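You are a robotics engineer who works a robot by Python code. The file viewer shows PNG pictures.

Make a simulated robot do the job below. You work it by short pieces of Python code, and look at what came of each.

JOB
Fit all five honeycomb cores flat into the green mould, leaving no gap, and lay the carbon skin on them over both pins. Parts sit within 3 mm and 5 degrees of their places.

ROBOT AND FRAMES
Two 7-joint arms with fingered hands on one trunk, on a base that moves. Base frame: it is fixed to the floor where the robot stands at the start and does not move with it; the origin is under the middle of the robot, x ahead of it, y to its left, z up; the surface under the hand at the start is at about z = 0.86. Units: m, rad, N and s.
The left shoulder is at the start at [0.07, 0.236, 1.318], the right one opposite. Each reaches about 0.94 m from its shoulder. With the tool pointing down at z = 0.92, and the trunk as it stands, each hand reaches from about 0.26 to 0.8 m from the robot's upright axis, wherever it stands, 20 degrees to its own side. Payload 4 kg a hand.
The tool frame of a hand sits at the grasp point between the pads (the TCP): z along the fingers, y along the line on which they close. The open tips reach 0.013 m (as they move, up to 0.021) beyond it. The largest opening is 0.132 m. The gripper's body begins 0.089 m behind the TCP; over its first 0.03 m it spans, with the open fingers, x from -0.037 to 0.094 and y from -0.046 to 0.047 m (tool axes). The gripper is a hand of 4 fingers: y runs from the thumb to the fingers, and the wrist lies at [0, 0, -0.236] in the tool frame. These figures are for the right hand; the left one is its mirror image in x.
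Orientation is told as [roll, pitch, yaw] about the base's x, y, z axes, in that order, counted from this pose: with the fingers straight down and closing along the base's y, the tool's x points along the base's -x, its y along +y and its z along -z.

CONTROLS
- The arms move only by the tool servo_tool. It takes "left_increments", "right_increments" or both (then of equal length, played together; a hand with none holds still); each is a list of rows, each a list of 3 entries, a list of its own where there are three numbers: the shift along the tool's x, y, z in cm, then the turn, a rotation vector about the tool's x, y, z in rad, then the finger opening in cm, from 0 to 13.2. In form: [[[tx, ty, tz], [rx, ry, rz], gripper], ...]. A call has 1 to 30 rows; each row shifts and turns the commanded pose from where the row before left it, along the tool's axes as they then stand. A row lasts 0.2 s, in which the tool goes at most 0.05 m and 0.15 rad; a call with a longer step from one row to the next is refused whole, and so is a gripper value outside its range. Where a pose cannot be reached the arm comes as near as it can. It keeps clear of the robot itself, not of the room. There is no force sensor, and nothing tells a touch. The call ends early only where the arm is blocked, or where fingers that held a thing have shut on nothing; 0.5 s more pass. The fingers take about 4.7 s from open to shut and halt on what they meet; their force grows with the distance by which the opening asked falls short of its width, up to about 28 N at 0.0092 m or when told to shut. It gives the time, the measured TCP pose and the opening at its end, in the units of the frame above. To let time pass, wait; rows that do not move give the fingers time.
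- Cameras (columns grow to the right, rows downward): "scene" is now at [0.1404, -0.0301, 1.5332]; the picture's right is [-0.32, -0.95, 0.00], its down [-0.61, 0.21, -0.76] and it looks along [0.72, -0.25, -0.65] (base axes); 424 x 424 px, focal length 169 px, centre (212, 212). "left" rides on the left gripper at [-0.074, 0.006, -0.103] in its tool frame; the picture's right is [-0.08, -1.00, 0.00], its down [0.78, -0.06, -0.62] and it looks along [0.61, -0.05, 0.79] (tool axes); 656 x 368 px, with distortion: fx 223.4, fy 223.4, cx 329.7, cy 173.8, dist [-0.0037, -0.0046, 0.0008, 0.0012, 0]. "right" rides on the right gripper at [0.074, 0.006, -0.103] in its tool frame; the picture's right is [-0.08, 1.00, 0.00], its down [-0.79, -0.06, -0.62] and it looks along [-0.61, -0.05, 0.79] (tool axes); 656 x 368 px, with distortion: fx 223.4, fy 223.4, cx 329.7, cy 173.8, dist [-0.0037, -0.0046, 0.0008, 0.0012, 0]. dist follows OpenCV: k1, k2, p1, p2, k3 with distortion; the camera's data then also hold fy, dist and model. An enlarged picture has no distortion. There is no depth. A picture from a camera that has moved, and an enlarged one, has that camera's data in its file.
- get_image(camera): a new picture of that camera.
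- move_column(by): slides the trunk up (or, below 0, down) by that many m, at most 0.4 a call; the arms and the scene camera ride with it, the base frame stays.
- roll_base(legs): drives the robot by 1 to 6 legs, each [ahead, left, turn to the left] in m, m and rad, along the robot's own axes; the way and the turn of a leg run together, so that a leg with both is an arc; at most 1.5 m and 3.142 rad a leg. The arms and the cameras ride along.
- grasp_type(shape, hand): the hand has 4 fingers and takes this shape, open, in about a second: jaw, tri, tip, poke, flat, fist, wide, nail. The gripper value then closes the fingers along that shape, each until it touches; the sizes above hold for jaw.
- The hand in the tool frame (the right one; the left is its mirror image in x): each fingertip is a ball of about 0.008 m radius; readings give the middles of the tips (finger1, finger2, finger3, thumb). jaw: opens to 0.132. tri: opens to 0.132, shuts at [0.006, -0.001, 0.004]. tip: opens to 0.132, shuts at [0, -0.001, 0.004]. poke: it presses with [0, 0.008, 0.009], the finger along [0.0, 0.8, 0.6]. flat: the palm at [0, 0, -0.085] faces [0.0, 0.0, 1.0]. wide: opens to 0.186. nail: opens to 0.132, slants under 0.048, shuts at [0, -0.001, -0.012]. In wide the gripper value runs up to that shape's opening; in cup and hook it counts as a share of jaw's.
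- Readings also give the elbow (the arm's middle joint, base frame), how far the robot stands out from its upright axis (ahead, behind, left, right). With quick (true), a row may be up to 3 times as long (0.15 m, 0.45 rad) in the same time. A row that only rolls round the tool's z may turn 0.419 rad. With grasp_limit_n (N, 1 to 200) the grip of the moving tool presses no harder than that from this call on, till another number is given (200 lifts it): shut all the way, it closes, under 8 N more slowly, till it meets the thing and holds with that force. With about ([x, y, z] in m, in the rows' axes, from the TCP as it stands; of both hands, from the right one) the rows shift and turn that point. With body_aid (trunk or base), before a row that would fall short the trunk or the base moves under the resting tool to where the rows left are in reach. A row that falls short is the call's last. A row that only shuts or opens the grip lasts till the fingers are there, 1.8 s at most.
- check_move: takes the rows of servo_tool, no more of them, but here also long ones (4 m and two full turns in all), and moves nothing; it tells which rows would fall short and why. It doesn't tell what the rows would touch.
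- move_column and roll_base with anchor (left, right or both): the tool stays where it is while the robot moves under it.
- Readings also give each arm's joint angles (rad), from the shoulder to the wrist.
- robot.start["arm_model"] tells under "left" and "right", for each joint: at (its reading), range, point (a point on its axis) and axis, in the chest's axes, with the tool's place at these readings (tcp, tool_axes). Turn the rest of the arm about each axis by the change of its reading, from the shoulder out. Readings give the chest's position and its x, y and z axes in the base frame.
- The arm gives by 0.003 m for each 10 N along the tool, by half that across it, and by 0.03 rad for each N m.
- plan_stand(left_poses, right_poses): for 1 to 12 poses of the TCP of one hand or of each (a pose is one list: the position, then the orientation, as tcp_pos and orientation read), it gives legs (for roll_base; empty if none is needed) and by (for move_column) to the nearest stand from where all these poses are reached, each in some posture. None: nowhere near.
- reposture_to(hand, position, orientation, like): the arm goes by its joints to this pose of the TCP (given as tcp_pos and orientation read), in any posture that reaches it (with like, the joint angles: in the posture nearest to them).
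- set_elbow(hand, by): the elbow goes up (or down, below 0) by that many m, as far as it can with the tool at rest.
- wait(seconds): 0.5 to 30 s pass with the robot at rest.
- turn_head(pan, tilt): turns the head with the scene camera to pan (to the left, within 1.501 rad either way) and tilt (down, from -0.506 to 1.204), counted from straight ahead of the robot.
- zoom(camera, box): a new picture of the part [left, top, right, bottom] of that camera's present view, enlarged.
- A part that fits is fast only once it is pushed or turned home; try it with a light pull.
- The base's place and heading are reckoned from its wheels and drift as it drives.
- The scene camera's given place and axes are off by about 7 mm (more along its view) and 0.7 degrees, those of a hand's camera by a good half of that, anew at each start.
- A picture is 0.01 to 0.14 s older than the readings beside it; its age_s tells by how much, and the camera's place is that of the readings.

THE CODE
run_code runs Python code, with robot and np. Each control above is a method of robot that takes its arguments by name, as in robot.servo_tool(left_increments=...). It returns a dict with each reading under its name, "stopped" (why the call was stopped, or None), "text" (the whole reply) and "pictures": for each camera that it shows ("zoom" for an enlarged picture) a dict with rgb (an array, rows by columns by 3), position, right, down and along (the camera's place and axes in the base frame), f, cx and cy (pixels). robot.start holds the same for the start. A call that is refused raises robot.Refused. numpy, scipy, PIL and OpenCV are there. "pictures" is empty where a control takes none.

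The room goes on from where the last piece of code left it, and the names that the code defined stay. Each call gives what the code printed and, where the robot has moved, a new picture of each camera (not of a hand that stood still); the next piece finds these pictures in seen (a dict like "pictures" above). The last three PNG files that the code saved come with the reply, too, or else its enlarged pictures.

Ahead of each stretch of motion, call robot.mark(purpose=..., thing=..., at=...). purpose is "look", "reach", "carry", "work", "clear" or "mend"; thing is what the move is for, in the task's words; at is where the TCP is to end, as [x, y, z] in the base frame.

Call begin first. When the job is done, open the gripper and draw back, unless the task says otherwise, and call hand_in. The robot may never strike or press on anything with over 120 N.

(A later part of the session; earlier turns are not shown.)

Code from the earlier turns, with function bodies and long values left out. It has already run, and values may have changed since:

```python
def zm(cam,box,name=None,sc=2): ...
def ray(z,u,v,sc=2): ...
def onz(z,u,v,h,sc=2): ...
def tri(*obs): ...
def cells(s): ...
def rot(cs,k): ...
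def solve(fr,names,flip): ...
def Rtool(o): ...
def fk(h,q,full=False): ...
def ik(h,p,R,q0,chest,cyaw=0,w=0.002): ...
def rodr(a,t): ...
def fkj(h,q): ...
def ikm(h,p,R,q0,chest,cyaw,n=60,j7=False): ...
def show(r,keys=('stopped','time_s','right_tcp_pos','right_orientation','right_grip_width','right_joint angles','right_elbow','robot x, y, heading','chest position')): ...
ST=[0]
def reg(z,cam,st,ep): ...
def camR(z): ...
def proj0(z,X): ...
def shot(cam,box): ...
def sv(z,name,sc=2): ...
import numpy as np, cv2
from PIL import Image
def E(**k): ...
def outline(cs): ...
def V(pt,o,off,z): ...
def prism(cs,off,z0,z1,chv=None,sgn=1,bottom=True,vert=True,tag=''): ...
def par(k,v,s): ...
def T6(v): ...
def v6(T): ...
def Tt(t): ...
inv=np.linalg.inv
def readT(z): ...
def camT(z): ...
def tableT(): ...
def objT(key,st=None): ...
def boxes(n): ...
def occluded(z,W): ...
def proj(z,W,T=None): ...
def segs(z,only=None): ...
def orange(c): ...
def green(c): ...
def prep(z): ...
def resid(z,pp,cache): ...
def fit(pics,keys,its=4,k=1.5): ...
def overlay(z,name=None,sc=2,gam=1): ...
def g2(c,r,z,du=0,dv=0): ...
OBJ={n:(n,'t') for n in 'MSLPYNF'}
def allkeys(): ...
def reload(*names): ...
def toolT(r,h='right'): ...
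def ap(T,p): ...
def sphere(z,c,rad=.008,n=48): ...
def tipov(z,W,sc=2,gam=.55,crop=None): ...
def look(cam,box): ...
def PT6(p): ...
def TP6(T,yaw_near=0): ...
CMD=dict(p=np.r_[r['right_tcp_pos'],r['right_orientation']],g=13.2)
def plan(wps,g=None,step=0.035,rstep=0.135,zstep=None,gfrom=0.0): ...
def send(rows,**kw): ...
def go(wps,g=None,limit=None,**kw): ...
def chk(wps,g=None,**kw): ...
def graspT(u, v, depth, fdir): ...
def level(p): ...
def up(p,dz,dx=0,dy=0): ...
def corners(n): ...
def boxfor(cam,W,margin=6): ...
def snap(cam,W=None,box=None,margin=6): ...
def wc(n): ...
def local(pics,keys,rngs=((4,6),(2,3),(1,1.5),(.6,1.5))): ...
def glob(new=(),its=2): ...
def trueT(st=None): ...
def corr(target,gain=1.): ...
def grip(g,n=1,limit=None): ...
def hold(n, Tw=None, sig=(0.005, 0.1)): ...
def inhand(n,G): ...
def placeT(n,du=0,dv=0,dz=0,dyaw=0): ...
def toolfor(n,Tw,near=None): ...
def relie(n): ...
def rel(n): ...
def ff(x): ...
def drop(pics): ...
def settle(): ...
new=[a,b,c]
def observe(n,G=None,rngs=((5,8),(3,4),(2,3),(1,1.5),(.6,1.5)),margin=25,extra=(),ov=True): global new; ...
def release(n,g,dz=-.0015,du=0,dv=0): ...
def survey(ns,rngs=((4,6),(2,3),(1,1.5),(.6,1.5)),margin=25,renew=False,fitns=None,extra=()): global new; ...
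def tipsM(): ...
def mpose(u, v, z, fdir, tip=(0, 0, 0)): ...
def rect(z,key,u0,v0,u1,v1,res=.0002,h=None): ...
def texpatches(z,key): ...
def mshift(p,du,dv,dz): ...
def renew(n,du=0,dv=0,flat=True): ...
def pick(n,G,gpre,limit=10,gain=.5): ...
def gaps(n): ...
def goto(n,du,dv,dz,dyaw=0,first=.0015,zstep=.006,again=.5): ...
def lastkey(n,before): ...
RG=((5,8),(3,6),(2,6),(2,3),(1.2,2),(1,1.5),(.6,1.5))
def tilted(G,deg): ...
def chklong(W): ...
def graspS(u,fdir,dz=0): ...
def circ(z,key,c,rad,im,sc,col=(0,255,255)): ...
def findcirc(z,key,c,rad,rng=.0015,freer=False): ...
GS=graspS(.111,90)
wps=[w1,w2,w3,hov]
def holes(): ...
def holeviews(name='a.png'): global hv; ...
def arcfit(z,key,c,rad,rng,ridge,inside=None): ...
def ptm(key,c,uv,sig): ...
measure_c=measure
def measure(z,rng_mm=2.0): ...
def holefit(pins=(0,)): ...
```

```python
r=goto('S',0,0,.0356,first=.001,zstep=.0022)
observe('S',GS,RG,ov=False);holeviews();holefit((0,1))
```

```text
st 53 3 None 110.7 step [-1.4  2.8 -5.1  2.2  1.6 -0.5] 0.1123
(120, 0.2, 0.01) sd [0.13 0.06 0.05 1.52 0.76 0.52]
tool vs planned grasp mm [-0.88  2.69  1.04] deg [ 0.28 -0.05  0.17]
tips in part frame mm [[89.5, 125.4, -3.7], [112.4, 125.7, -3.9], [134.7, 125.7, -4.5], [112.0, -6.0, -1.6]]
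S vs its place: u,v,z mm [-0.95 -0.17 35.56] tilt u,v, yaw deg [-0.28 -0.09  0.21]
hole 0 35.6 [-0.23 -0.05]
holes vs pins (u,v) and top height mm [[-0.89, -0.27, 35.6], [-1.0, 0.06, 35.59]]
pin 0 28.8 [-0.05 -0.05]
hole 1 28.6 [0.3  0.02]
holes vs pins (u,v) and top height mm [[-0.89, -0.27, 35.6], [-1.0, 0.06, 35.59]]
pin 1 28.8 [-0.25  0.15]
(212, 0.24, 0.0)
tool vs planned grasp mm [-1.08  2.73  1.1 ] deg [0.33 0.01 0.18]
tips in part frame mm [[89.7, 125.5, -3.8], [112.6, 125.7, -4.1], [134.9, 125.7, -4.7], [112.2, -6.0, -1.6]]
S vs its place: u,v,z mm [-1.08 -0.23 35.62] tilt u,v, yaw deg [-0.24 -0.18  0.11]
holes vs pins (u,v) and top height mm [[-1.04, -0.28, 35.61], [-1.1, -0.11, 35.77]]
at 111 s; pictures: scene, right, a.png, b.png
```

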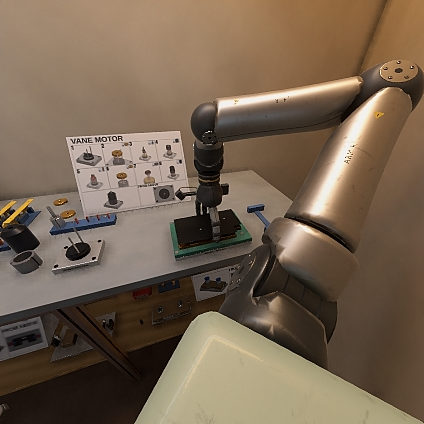

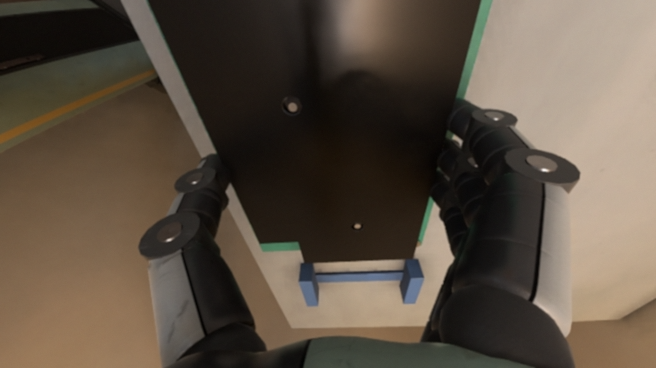

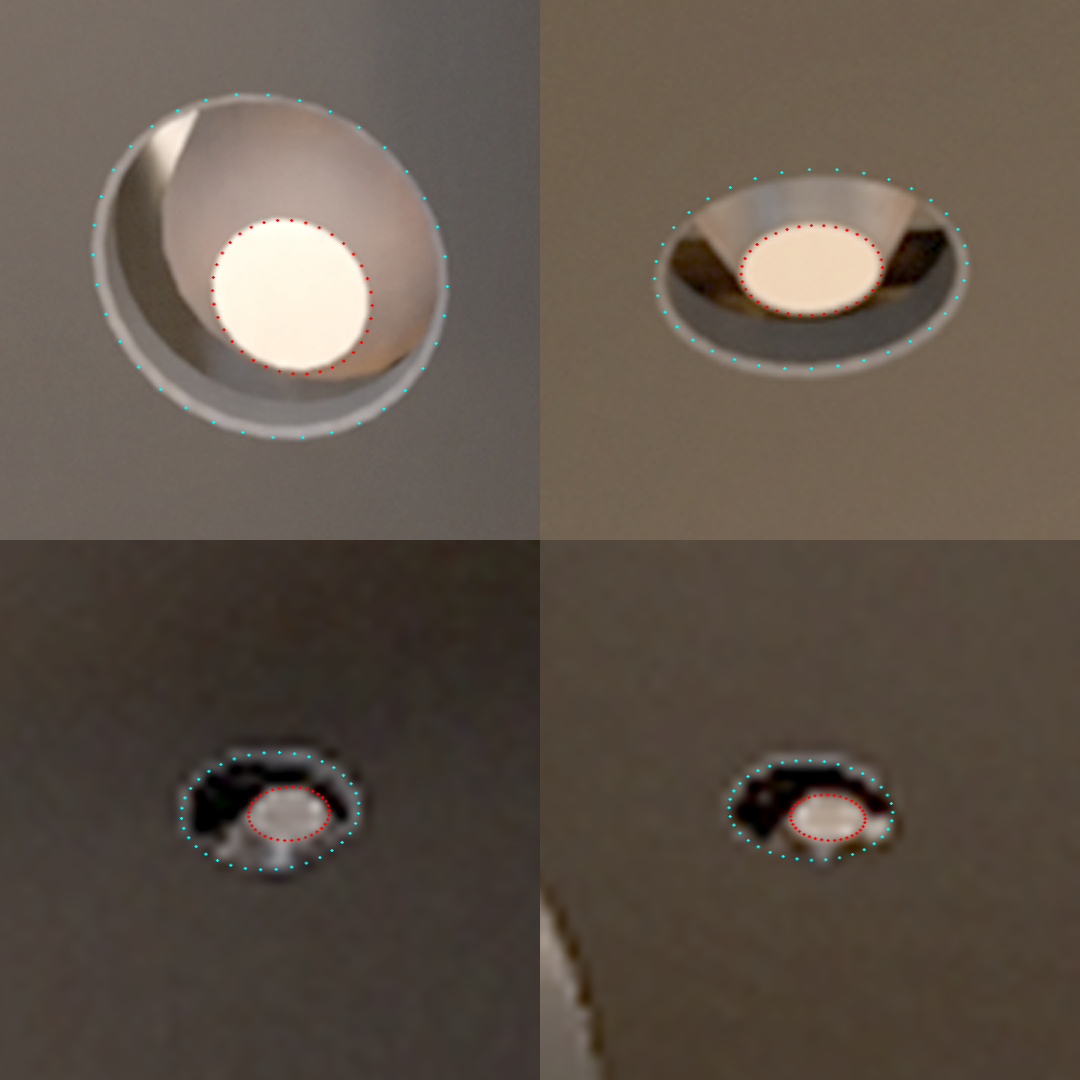

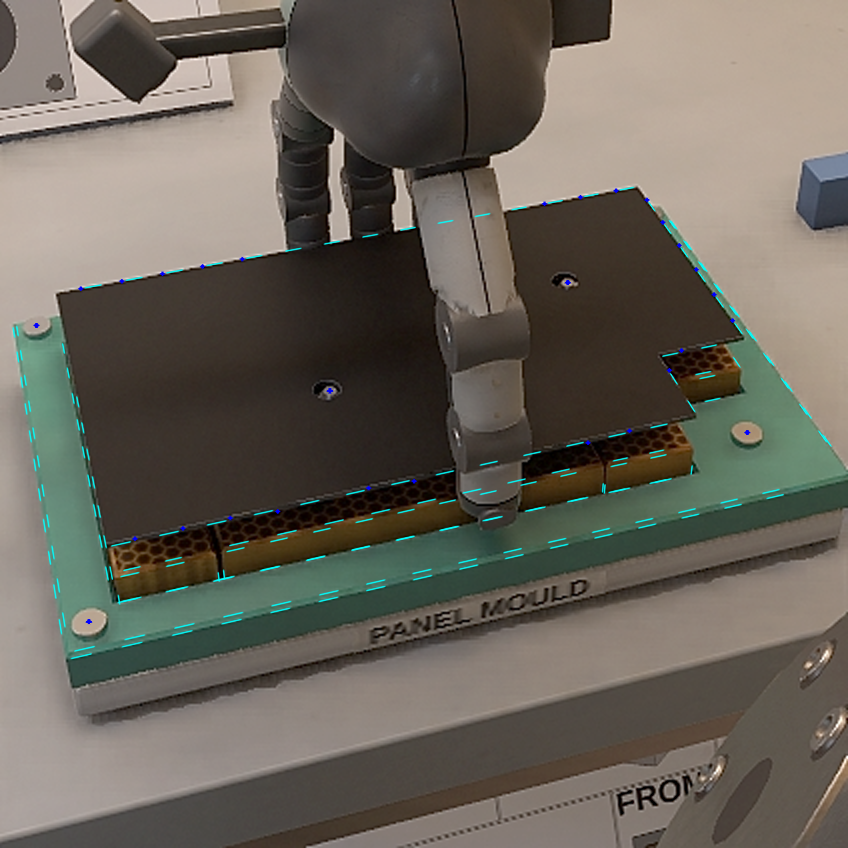

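```python
r=goto('S',-.0001,0,.0315,first=.0005,zstep=.0013)
observe('S',GS,RG,ov=False);holeviews();holefit((0,1));print(tipsM())
```

```text
st 54 4 None 111.6 step [ 0.  -1.  -4.2  2.1  1.6 -1. ] 0.1123
(123, 0.22, 0.01) sd [0.13 0.05 0.04 1.38 0.75 0.51]
tool vs planned grasp mm [-0.92  2.49  0.91] deg [0.23 0.04 0.13]
tips in part frame mm [[89.5, 125.2, -3.4], [112.4, 125.5, -3.8], [134.7, 125.5, -4.4], [112.1, -6.2, -1.5]]
S vs its place: u,v,z mm [ 0.38  0.25 32.46] tilt u,v, yaw deg [-0.29 -0.18  0.07]
hole 0 33.7 [-0.1  -0.25]
holes vs pins (u,v) and top height mm [[0.4, 0.21, 32.46], [0.36, 0.32, 32.59]]
pin 0 28.8 [-0.1  0. ]
hole 1 26.0 [ 0.45 -0.1 ]
holes vs pins (u,v) and top height mm [[0.4, 0.21, 32.46], [0.36, 0.32, 32.59]]
pin 1 27.3 [-0.05  0.  ]
(214, 0.23, 0.0)
tool vs planned grasp mm [-0.99  2.67  0.97] deg [0.48 0.05 0.17]
tips in part frame mm [[89.6, 125.4, -3.8], [112.5, 125.6, -4.1], [134.8, 125.7, -4.7], [112.1, -6.1, -1.3]]
S vs its place: u,v,z mm [ 0.4   0.05 32.45] tilt u,v, yaw deg [-0.06 -0.2   0.1 ]
holes vs pins (u,v) and top height mm [[0.43, 0.01, 32.38], [0.38, 0.16, 32.65]]
[[ 89.9 125.4  28.6]
 [112.8 125.7  28.3]
 [135.1 125.8  27.8]
 [112.6  -6.   31.3]]
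at 112 s; pictures: scene, right, a.png, b.png
```

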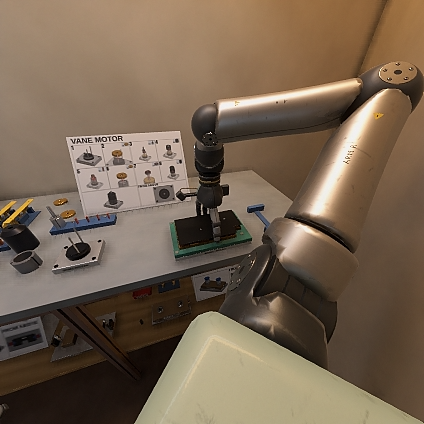

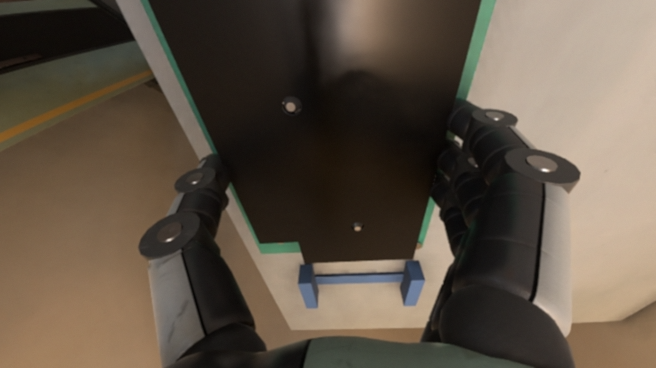

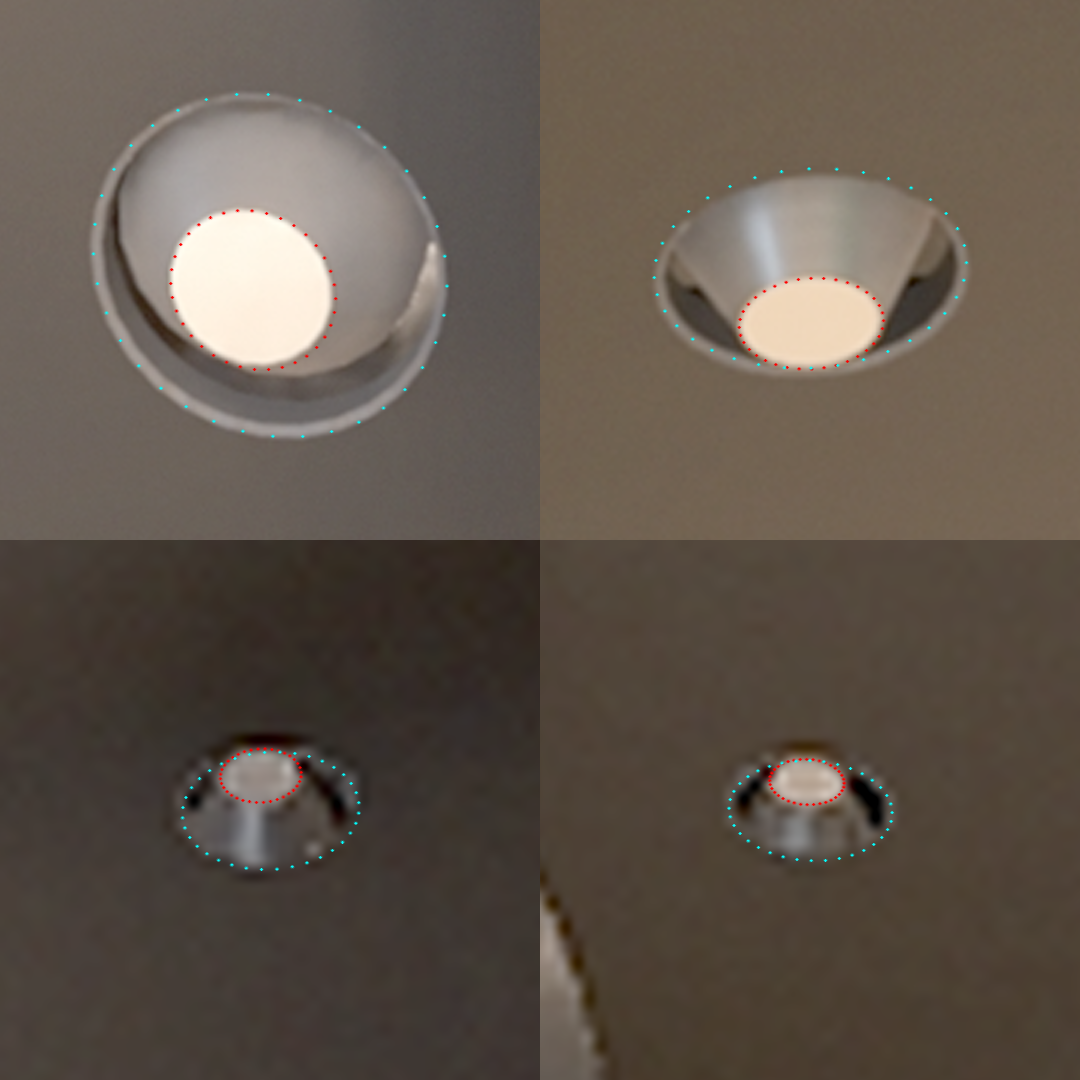

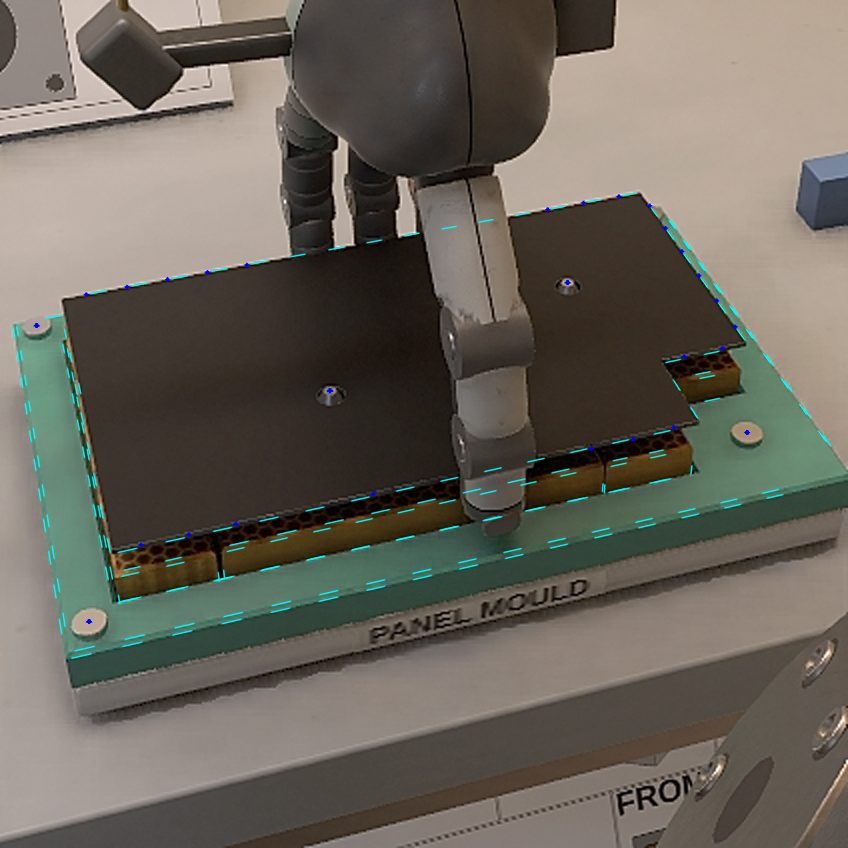

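```python
robot.mark(purpose='clear',thing='carbon skin',at=up(CMD['p'],.11,.02,-.01)[:3].tolist())
r=release('S',13.2,dz=-.001,du=-.0003)
k=OBJ['S'];par(k,[0,0,.0244,0,0,0],np.array([.01,.01,.01,.2,.2,.2]))
survey('S',RG);holes();print(tipsM())
z=look('scene',[175,200,246,271]);Image.fromarray(tipov(z,[],3,gam=.7)).save('c.png')
```

```text
S vs its place: u,v,z mm [ 0.4   0.05 32.45] tilt u,v, yaw deg [-0.06 -0.2   0.1 ]
st 55 None 113.4 [0.5108, -0.1469, 0.9058] 0.13 [[0.0226, 0.0732, 0.0047], [-0.0007, 0.0732, 0.0047], [-0.0228, 0.074, 0.0056], [-0.0001, -0.0749, 0.0033]]
(172, 0.34, 0.03)
S vs its place: u,v,z mm [ 0.05 -0.41 24.54] tilt u,v, yaw deg [0.12 0.11 0.07]
holes vs pins (u,v) and top height mm [[0.07, -0.44, 24.56], [0.03, -0.33, 24.45]]
[[ 89.6 135.9  27.1]
 [112.9 135.8  27.2]
 [135.  136.6  26.3]
 [112.  -12.3  30. ]]
at 113 s; pictures: scene, right, a.png, b.png, c.png
```

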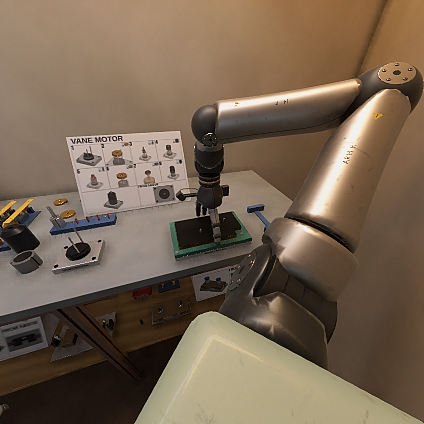

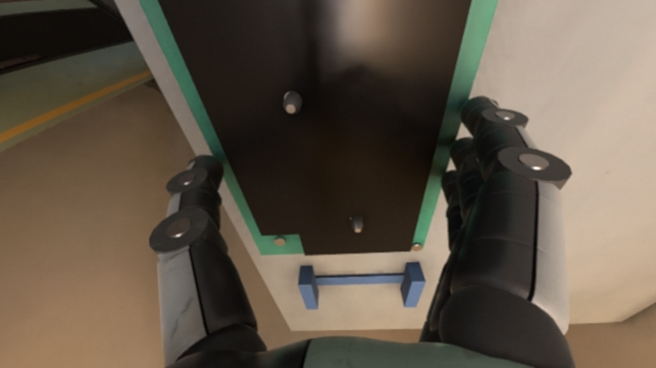

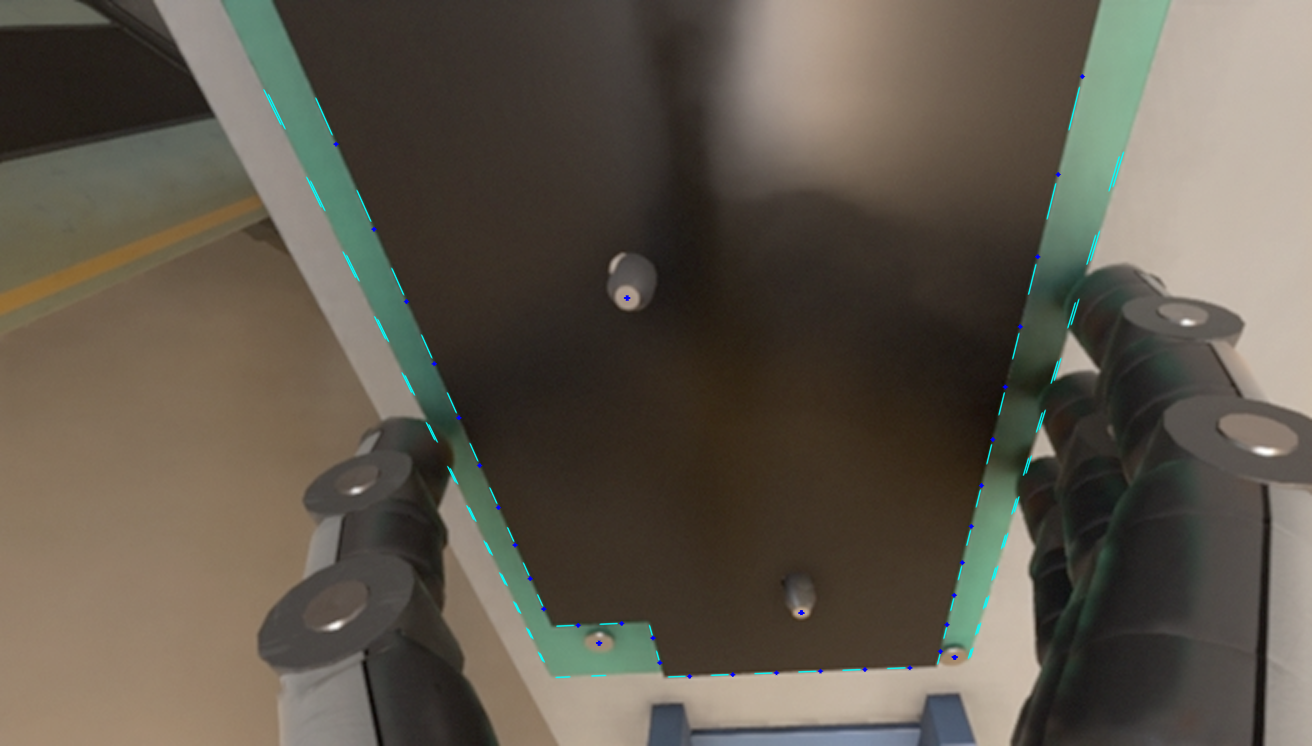

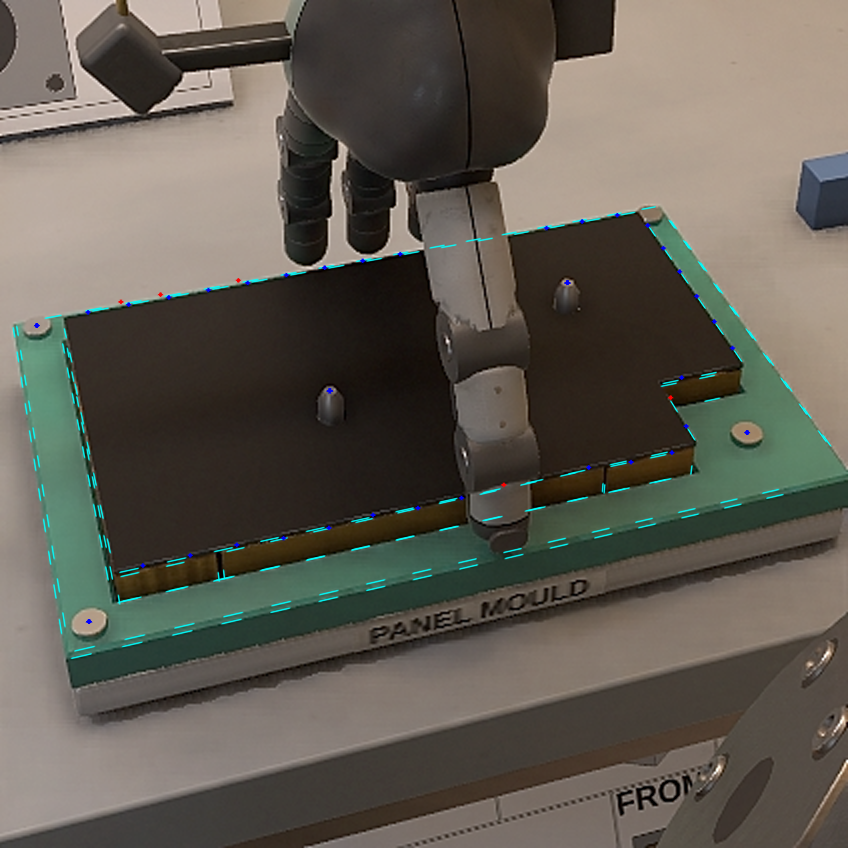

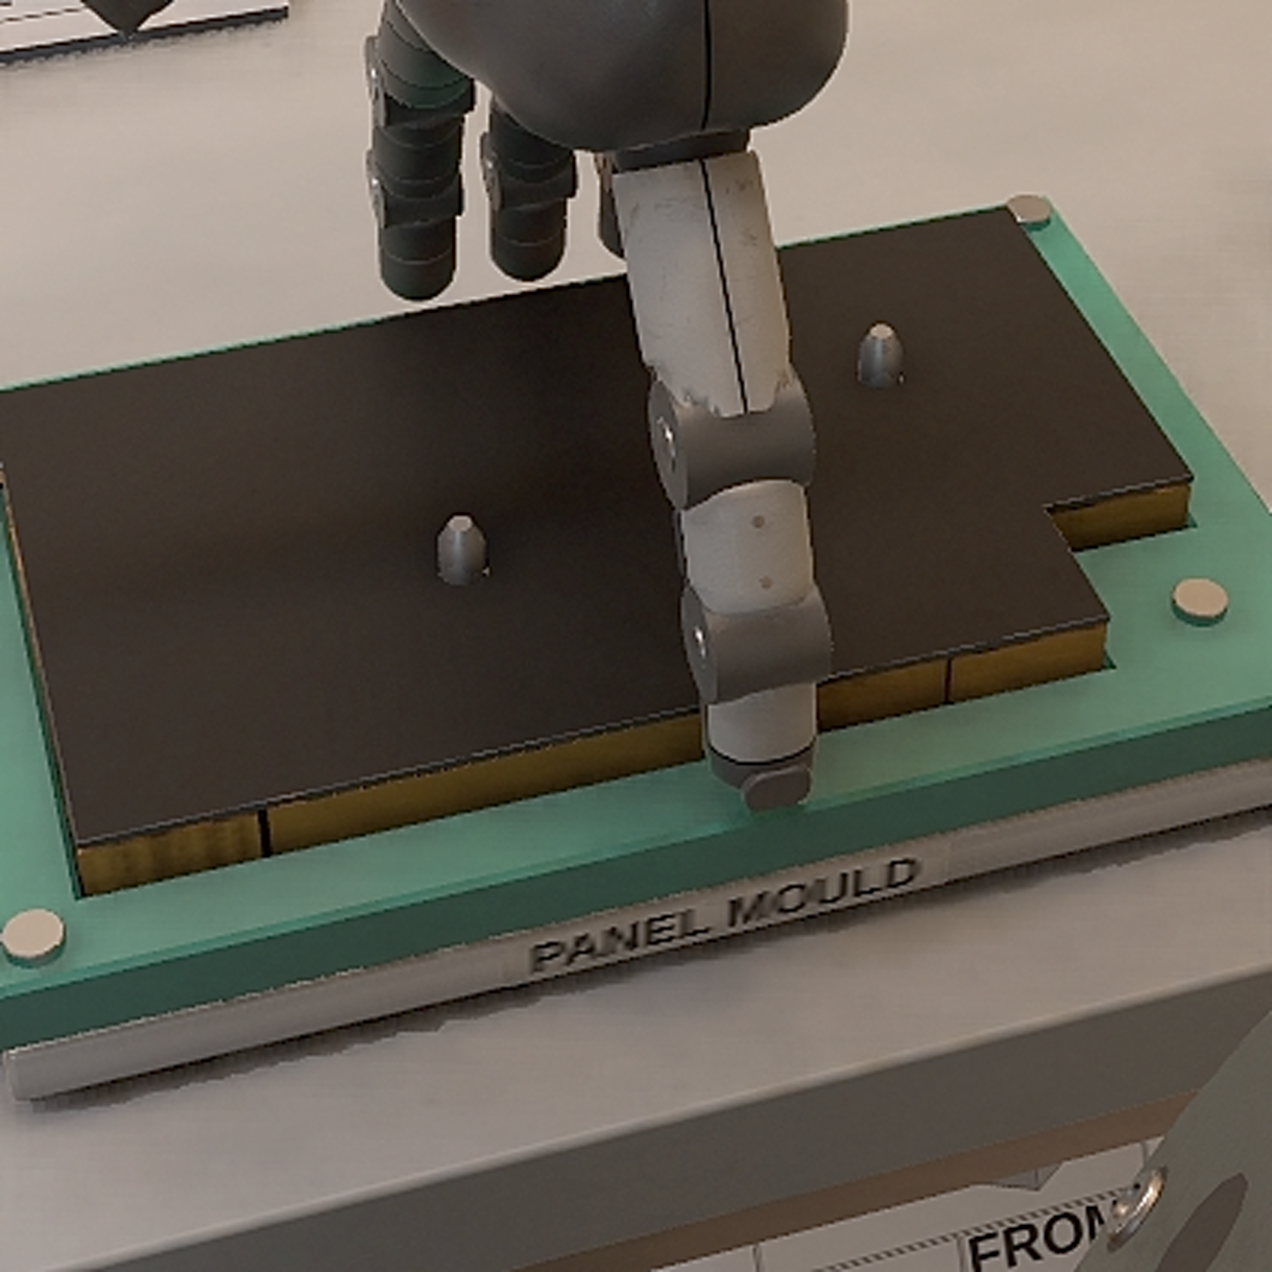

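```python
p0=CMD['p'].copy()
for hgt in (.14,.12,.10):
    wps=[mshift(p0,0,-1.5,20),level(mshift(p0,0,0,hgt*1000))]
    rows,_=plan(wps,zstep=.025);txt=robot.check_move(right_increments=rows)['text'];print(hgt,txt[:200])
    if txt.startswith('every'): break
robot.mark(purpose='clear',thing='carbon skin',at=wps[-1][:3].tolist())
r=go(wps,13.2,zstep=.025)
renew('S',flat=False);survey('S',RG);holes()
sv(new[0],'a.png');sv(new[2],'b.png');sv(look('scene',[0,100,290,330]),'c.png')
```

```text
0.14 every row is in reach
right fingertips at the last pose, as now bent (base frame): [[0.588, -0.14, 1.04], [0.583, -0.162, 1.04], [0.578, -0.185, 1.04], [0.437, -0.132, 1.042]]
st 56 rows 7 stopped None t 115.3 tcp [ 0.5101 -0.1459  1.0451 -0.001  -0.005  -1.771 ] err mm/mrad [ 0.3  1.3 -1.6 -1.  -5.   4. ] grip 0.1296 q [0.368, 2.557, -0.103, 2.021, -1.459, 0.983, 2.625] elbow [0.2439, -0.2864, 1.3191] chest z 1.0385
(171, 0.32, 0.03)
S vs its place: u,v,z mm [-0.22 -0.28 24.79] tilt u,v, yaw deg [-0.1   0.    0.04]
holes vs pins (u,v) and top height mm [[-0.2, -0.3, 24.82], [-0.22, -0.24, 24.77]]
at 115 s; pictures: scene, right, a.png, b.png, c.png
```

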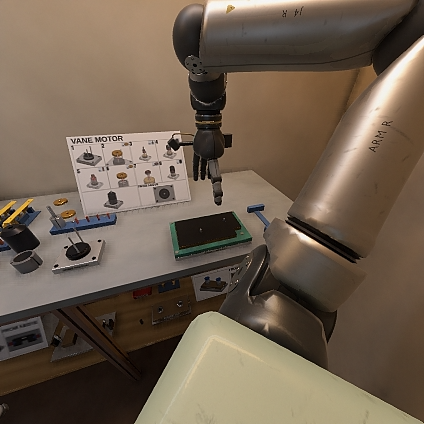

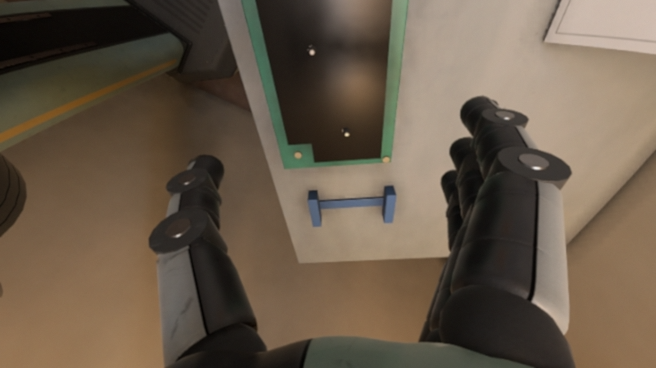

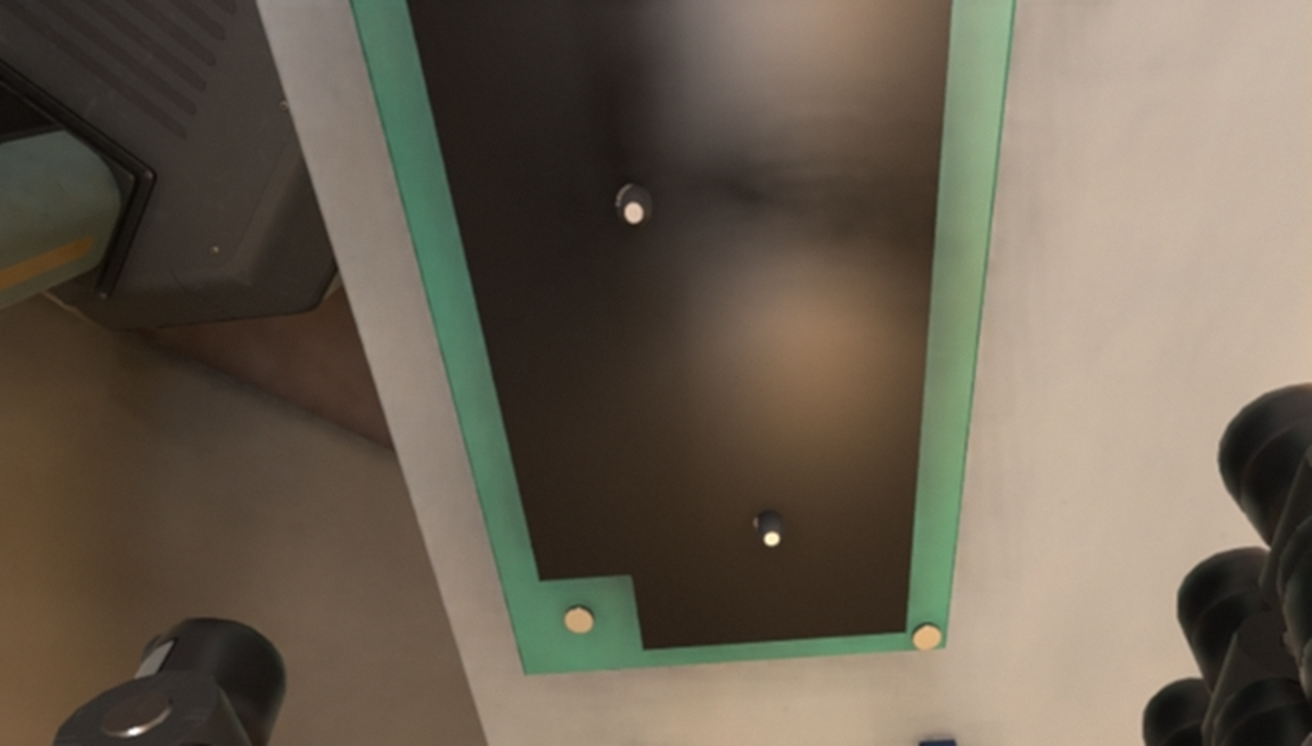

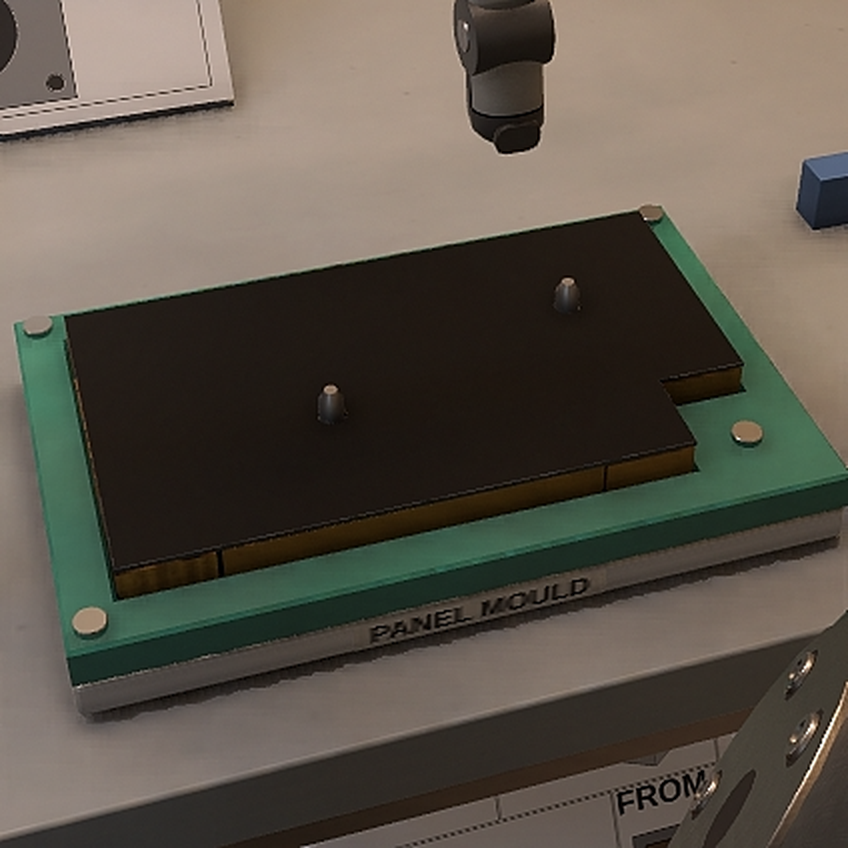

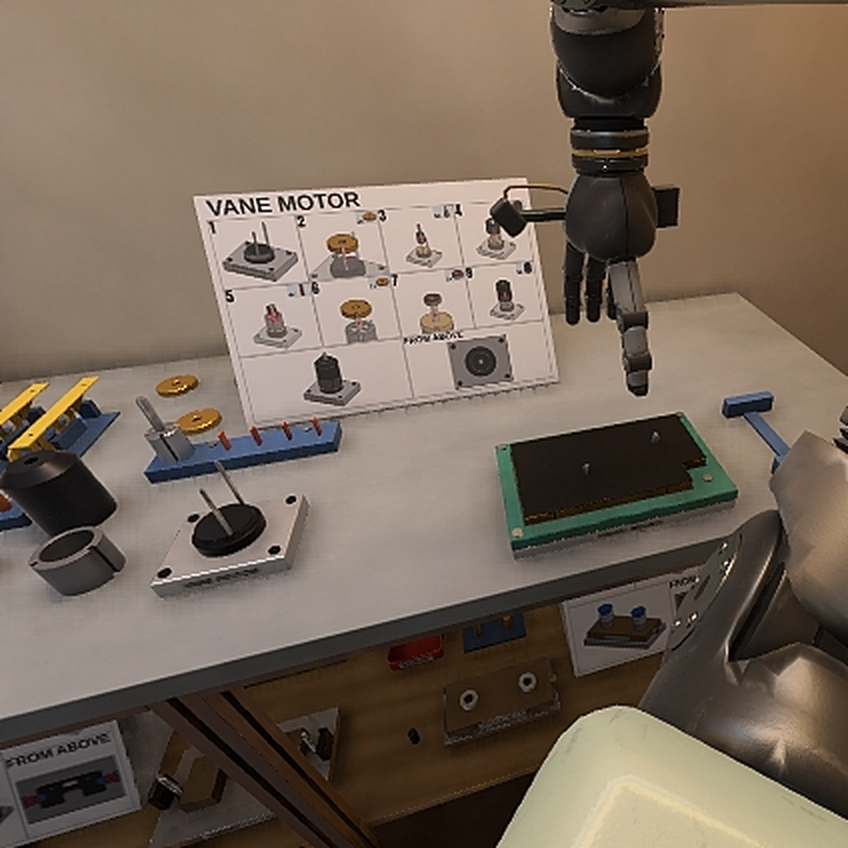

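Request:
hand_in()

```text
Handed in.
```

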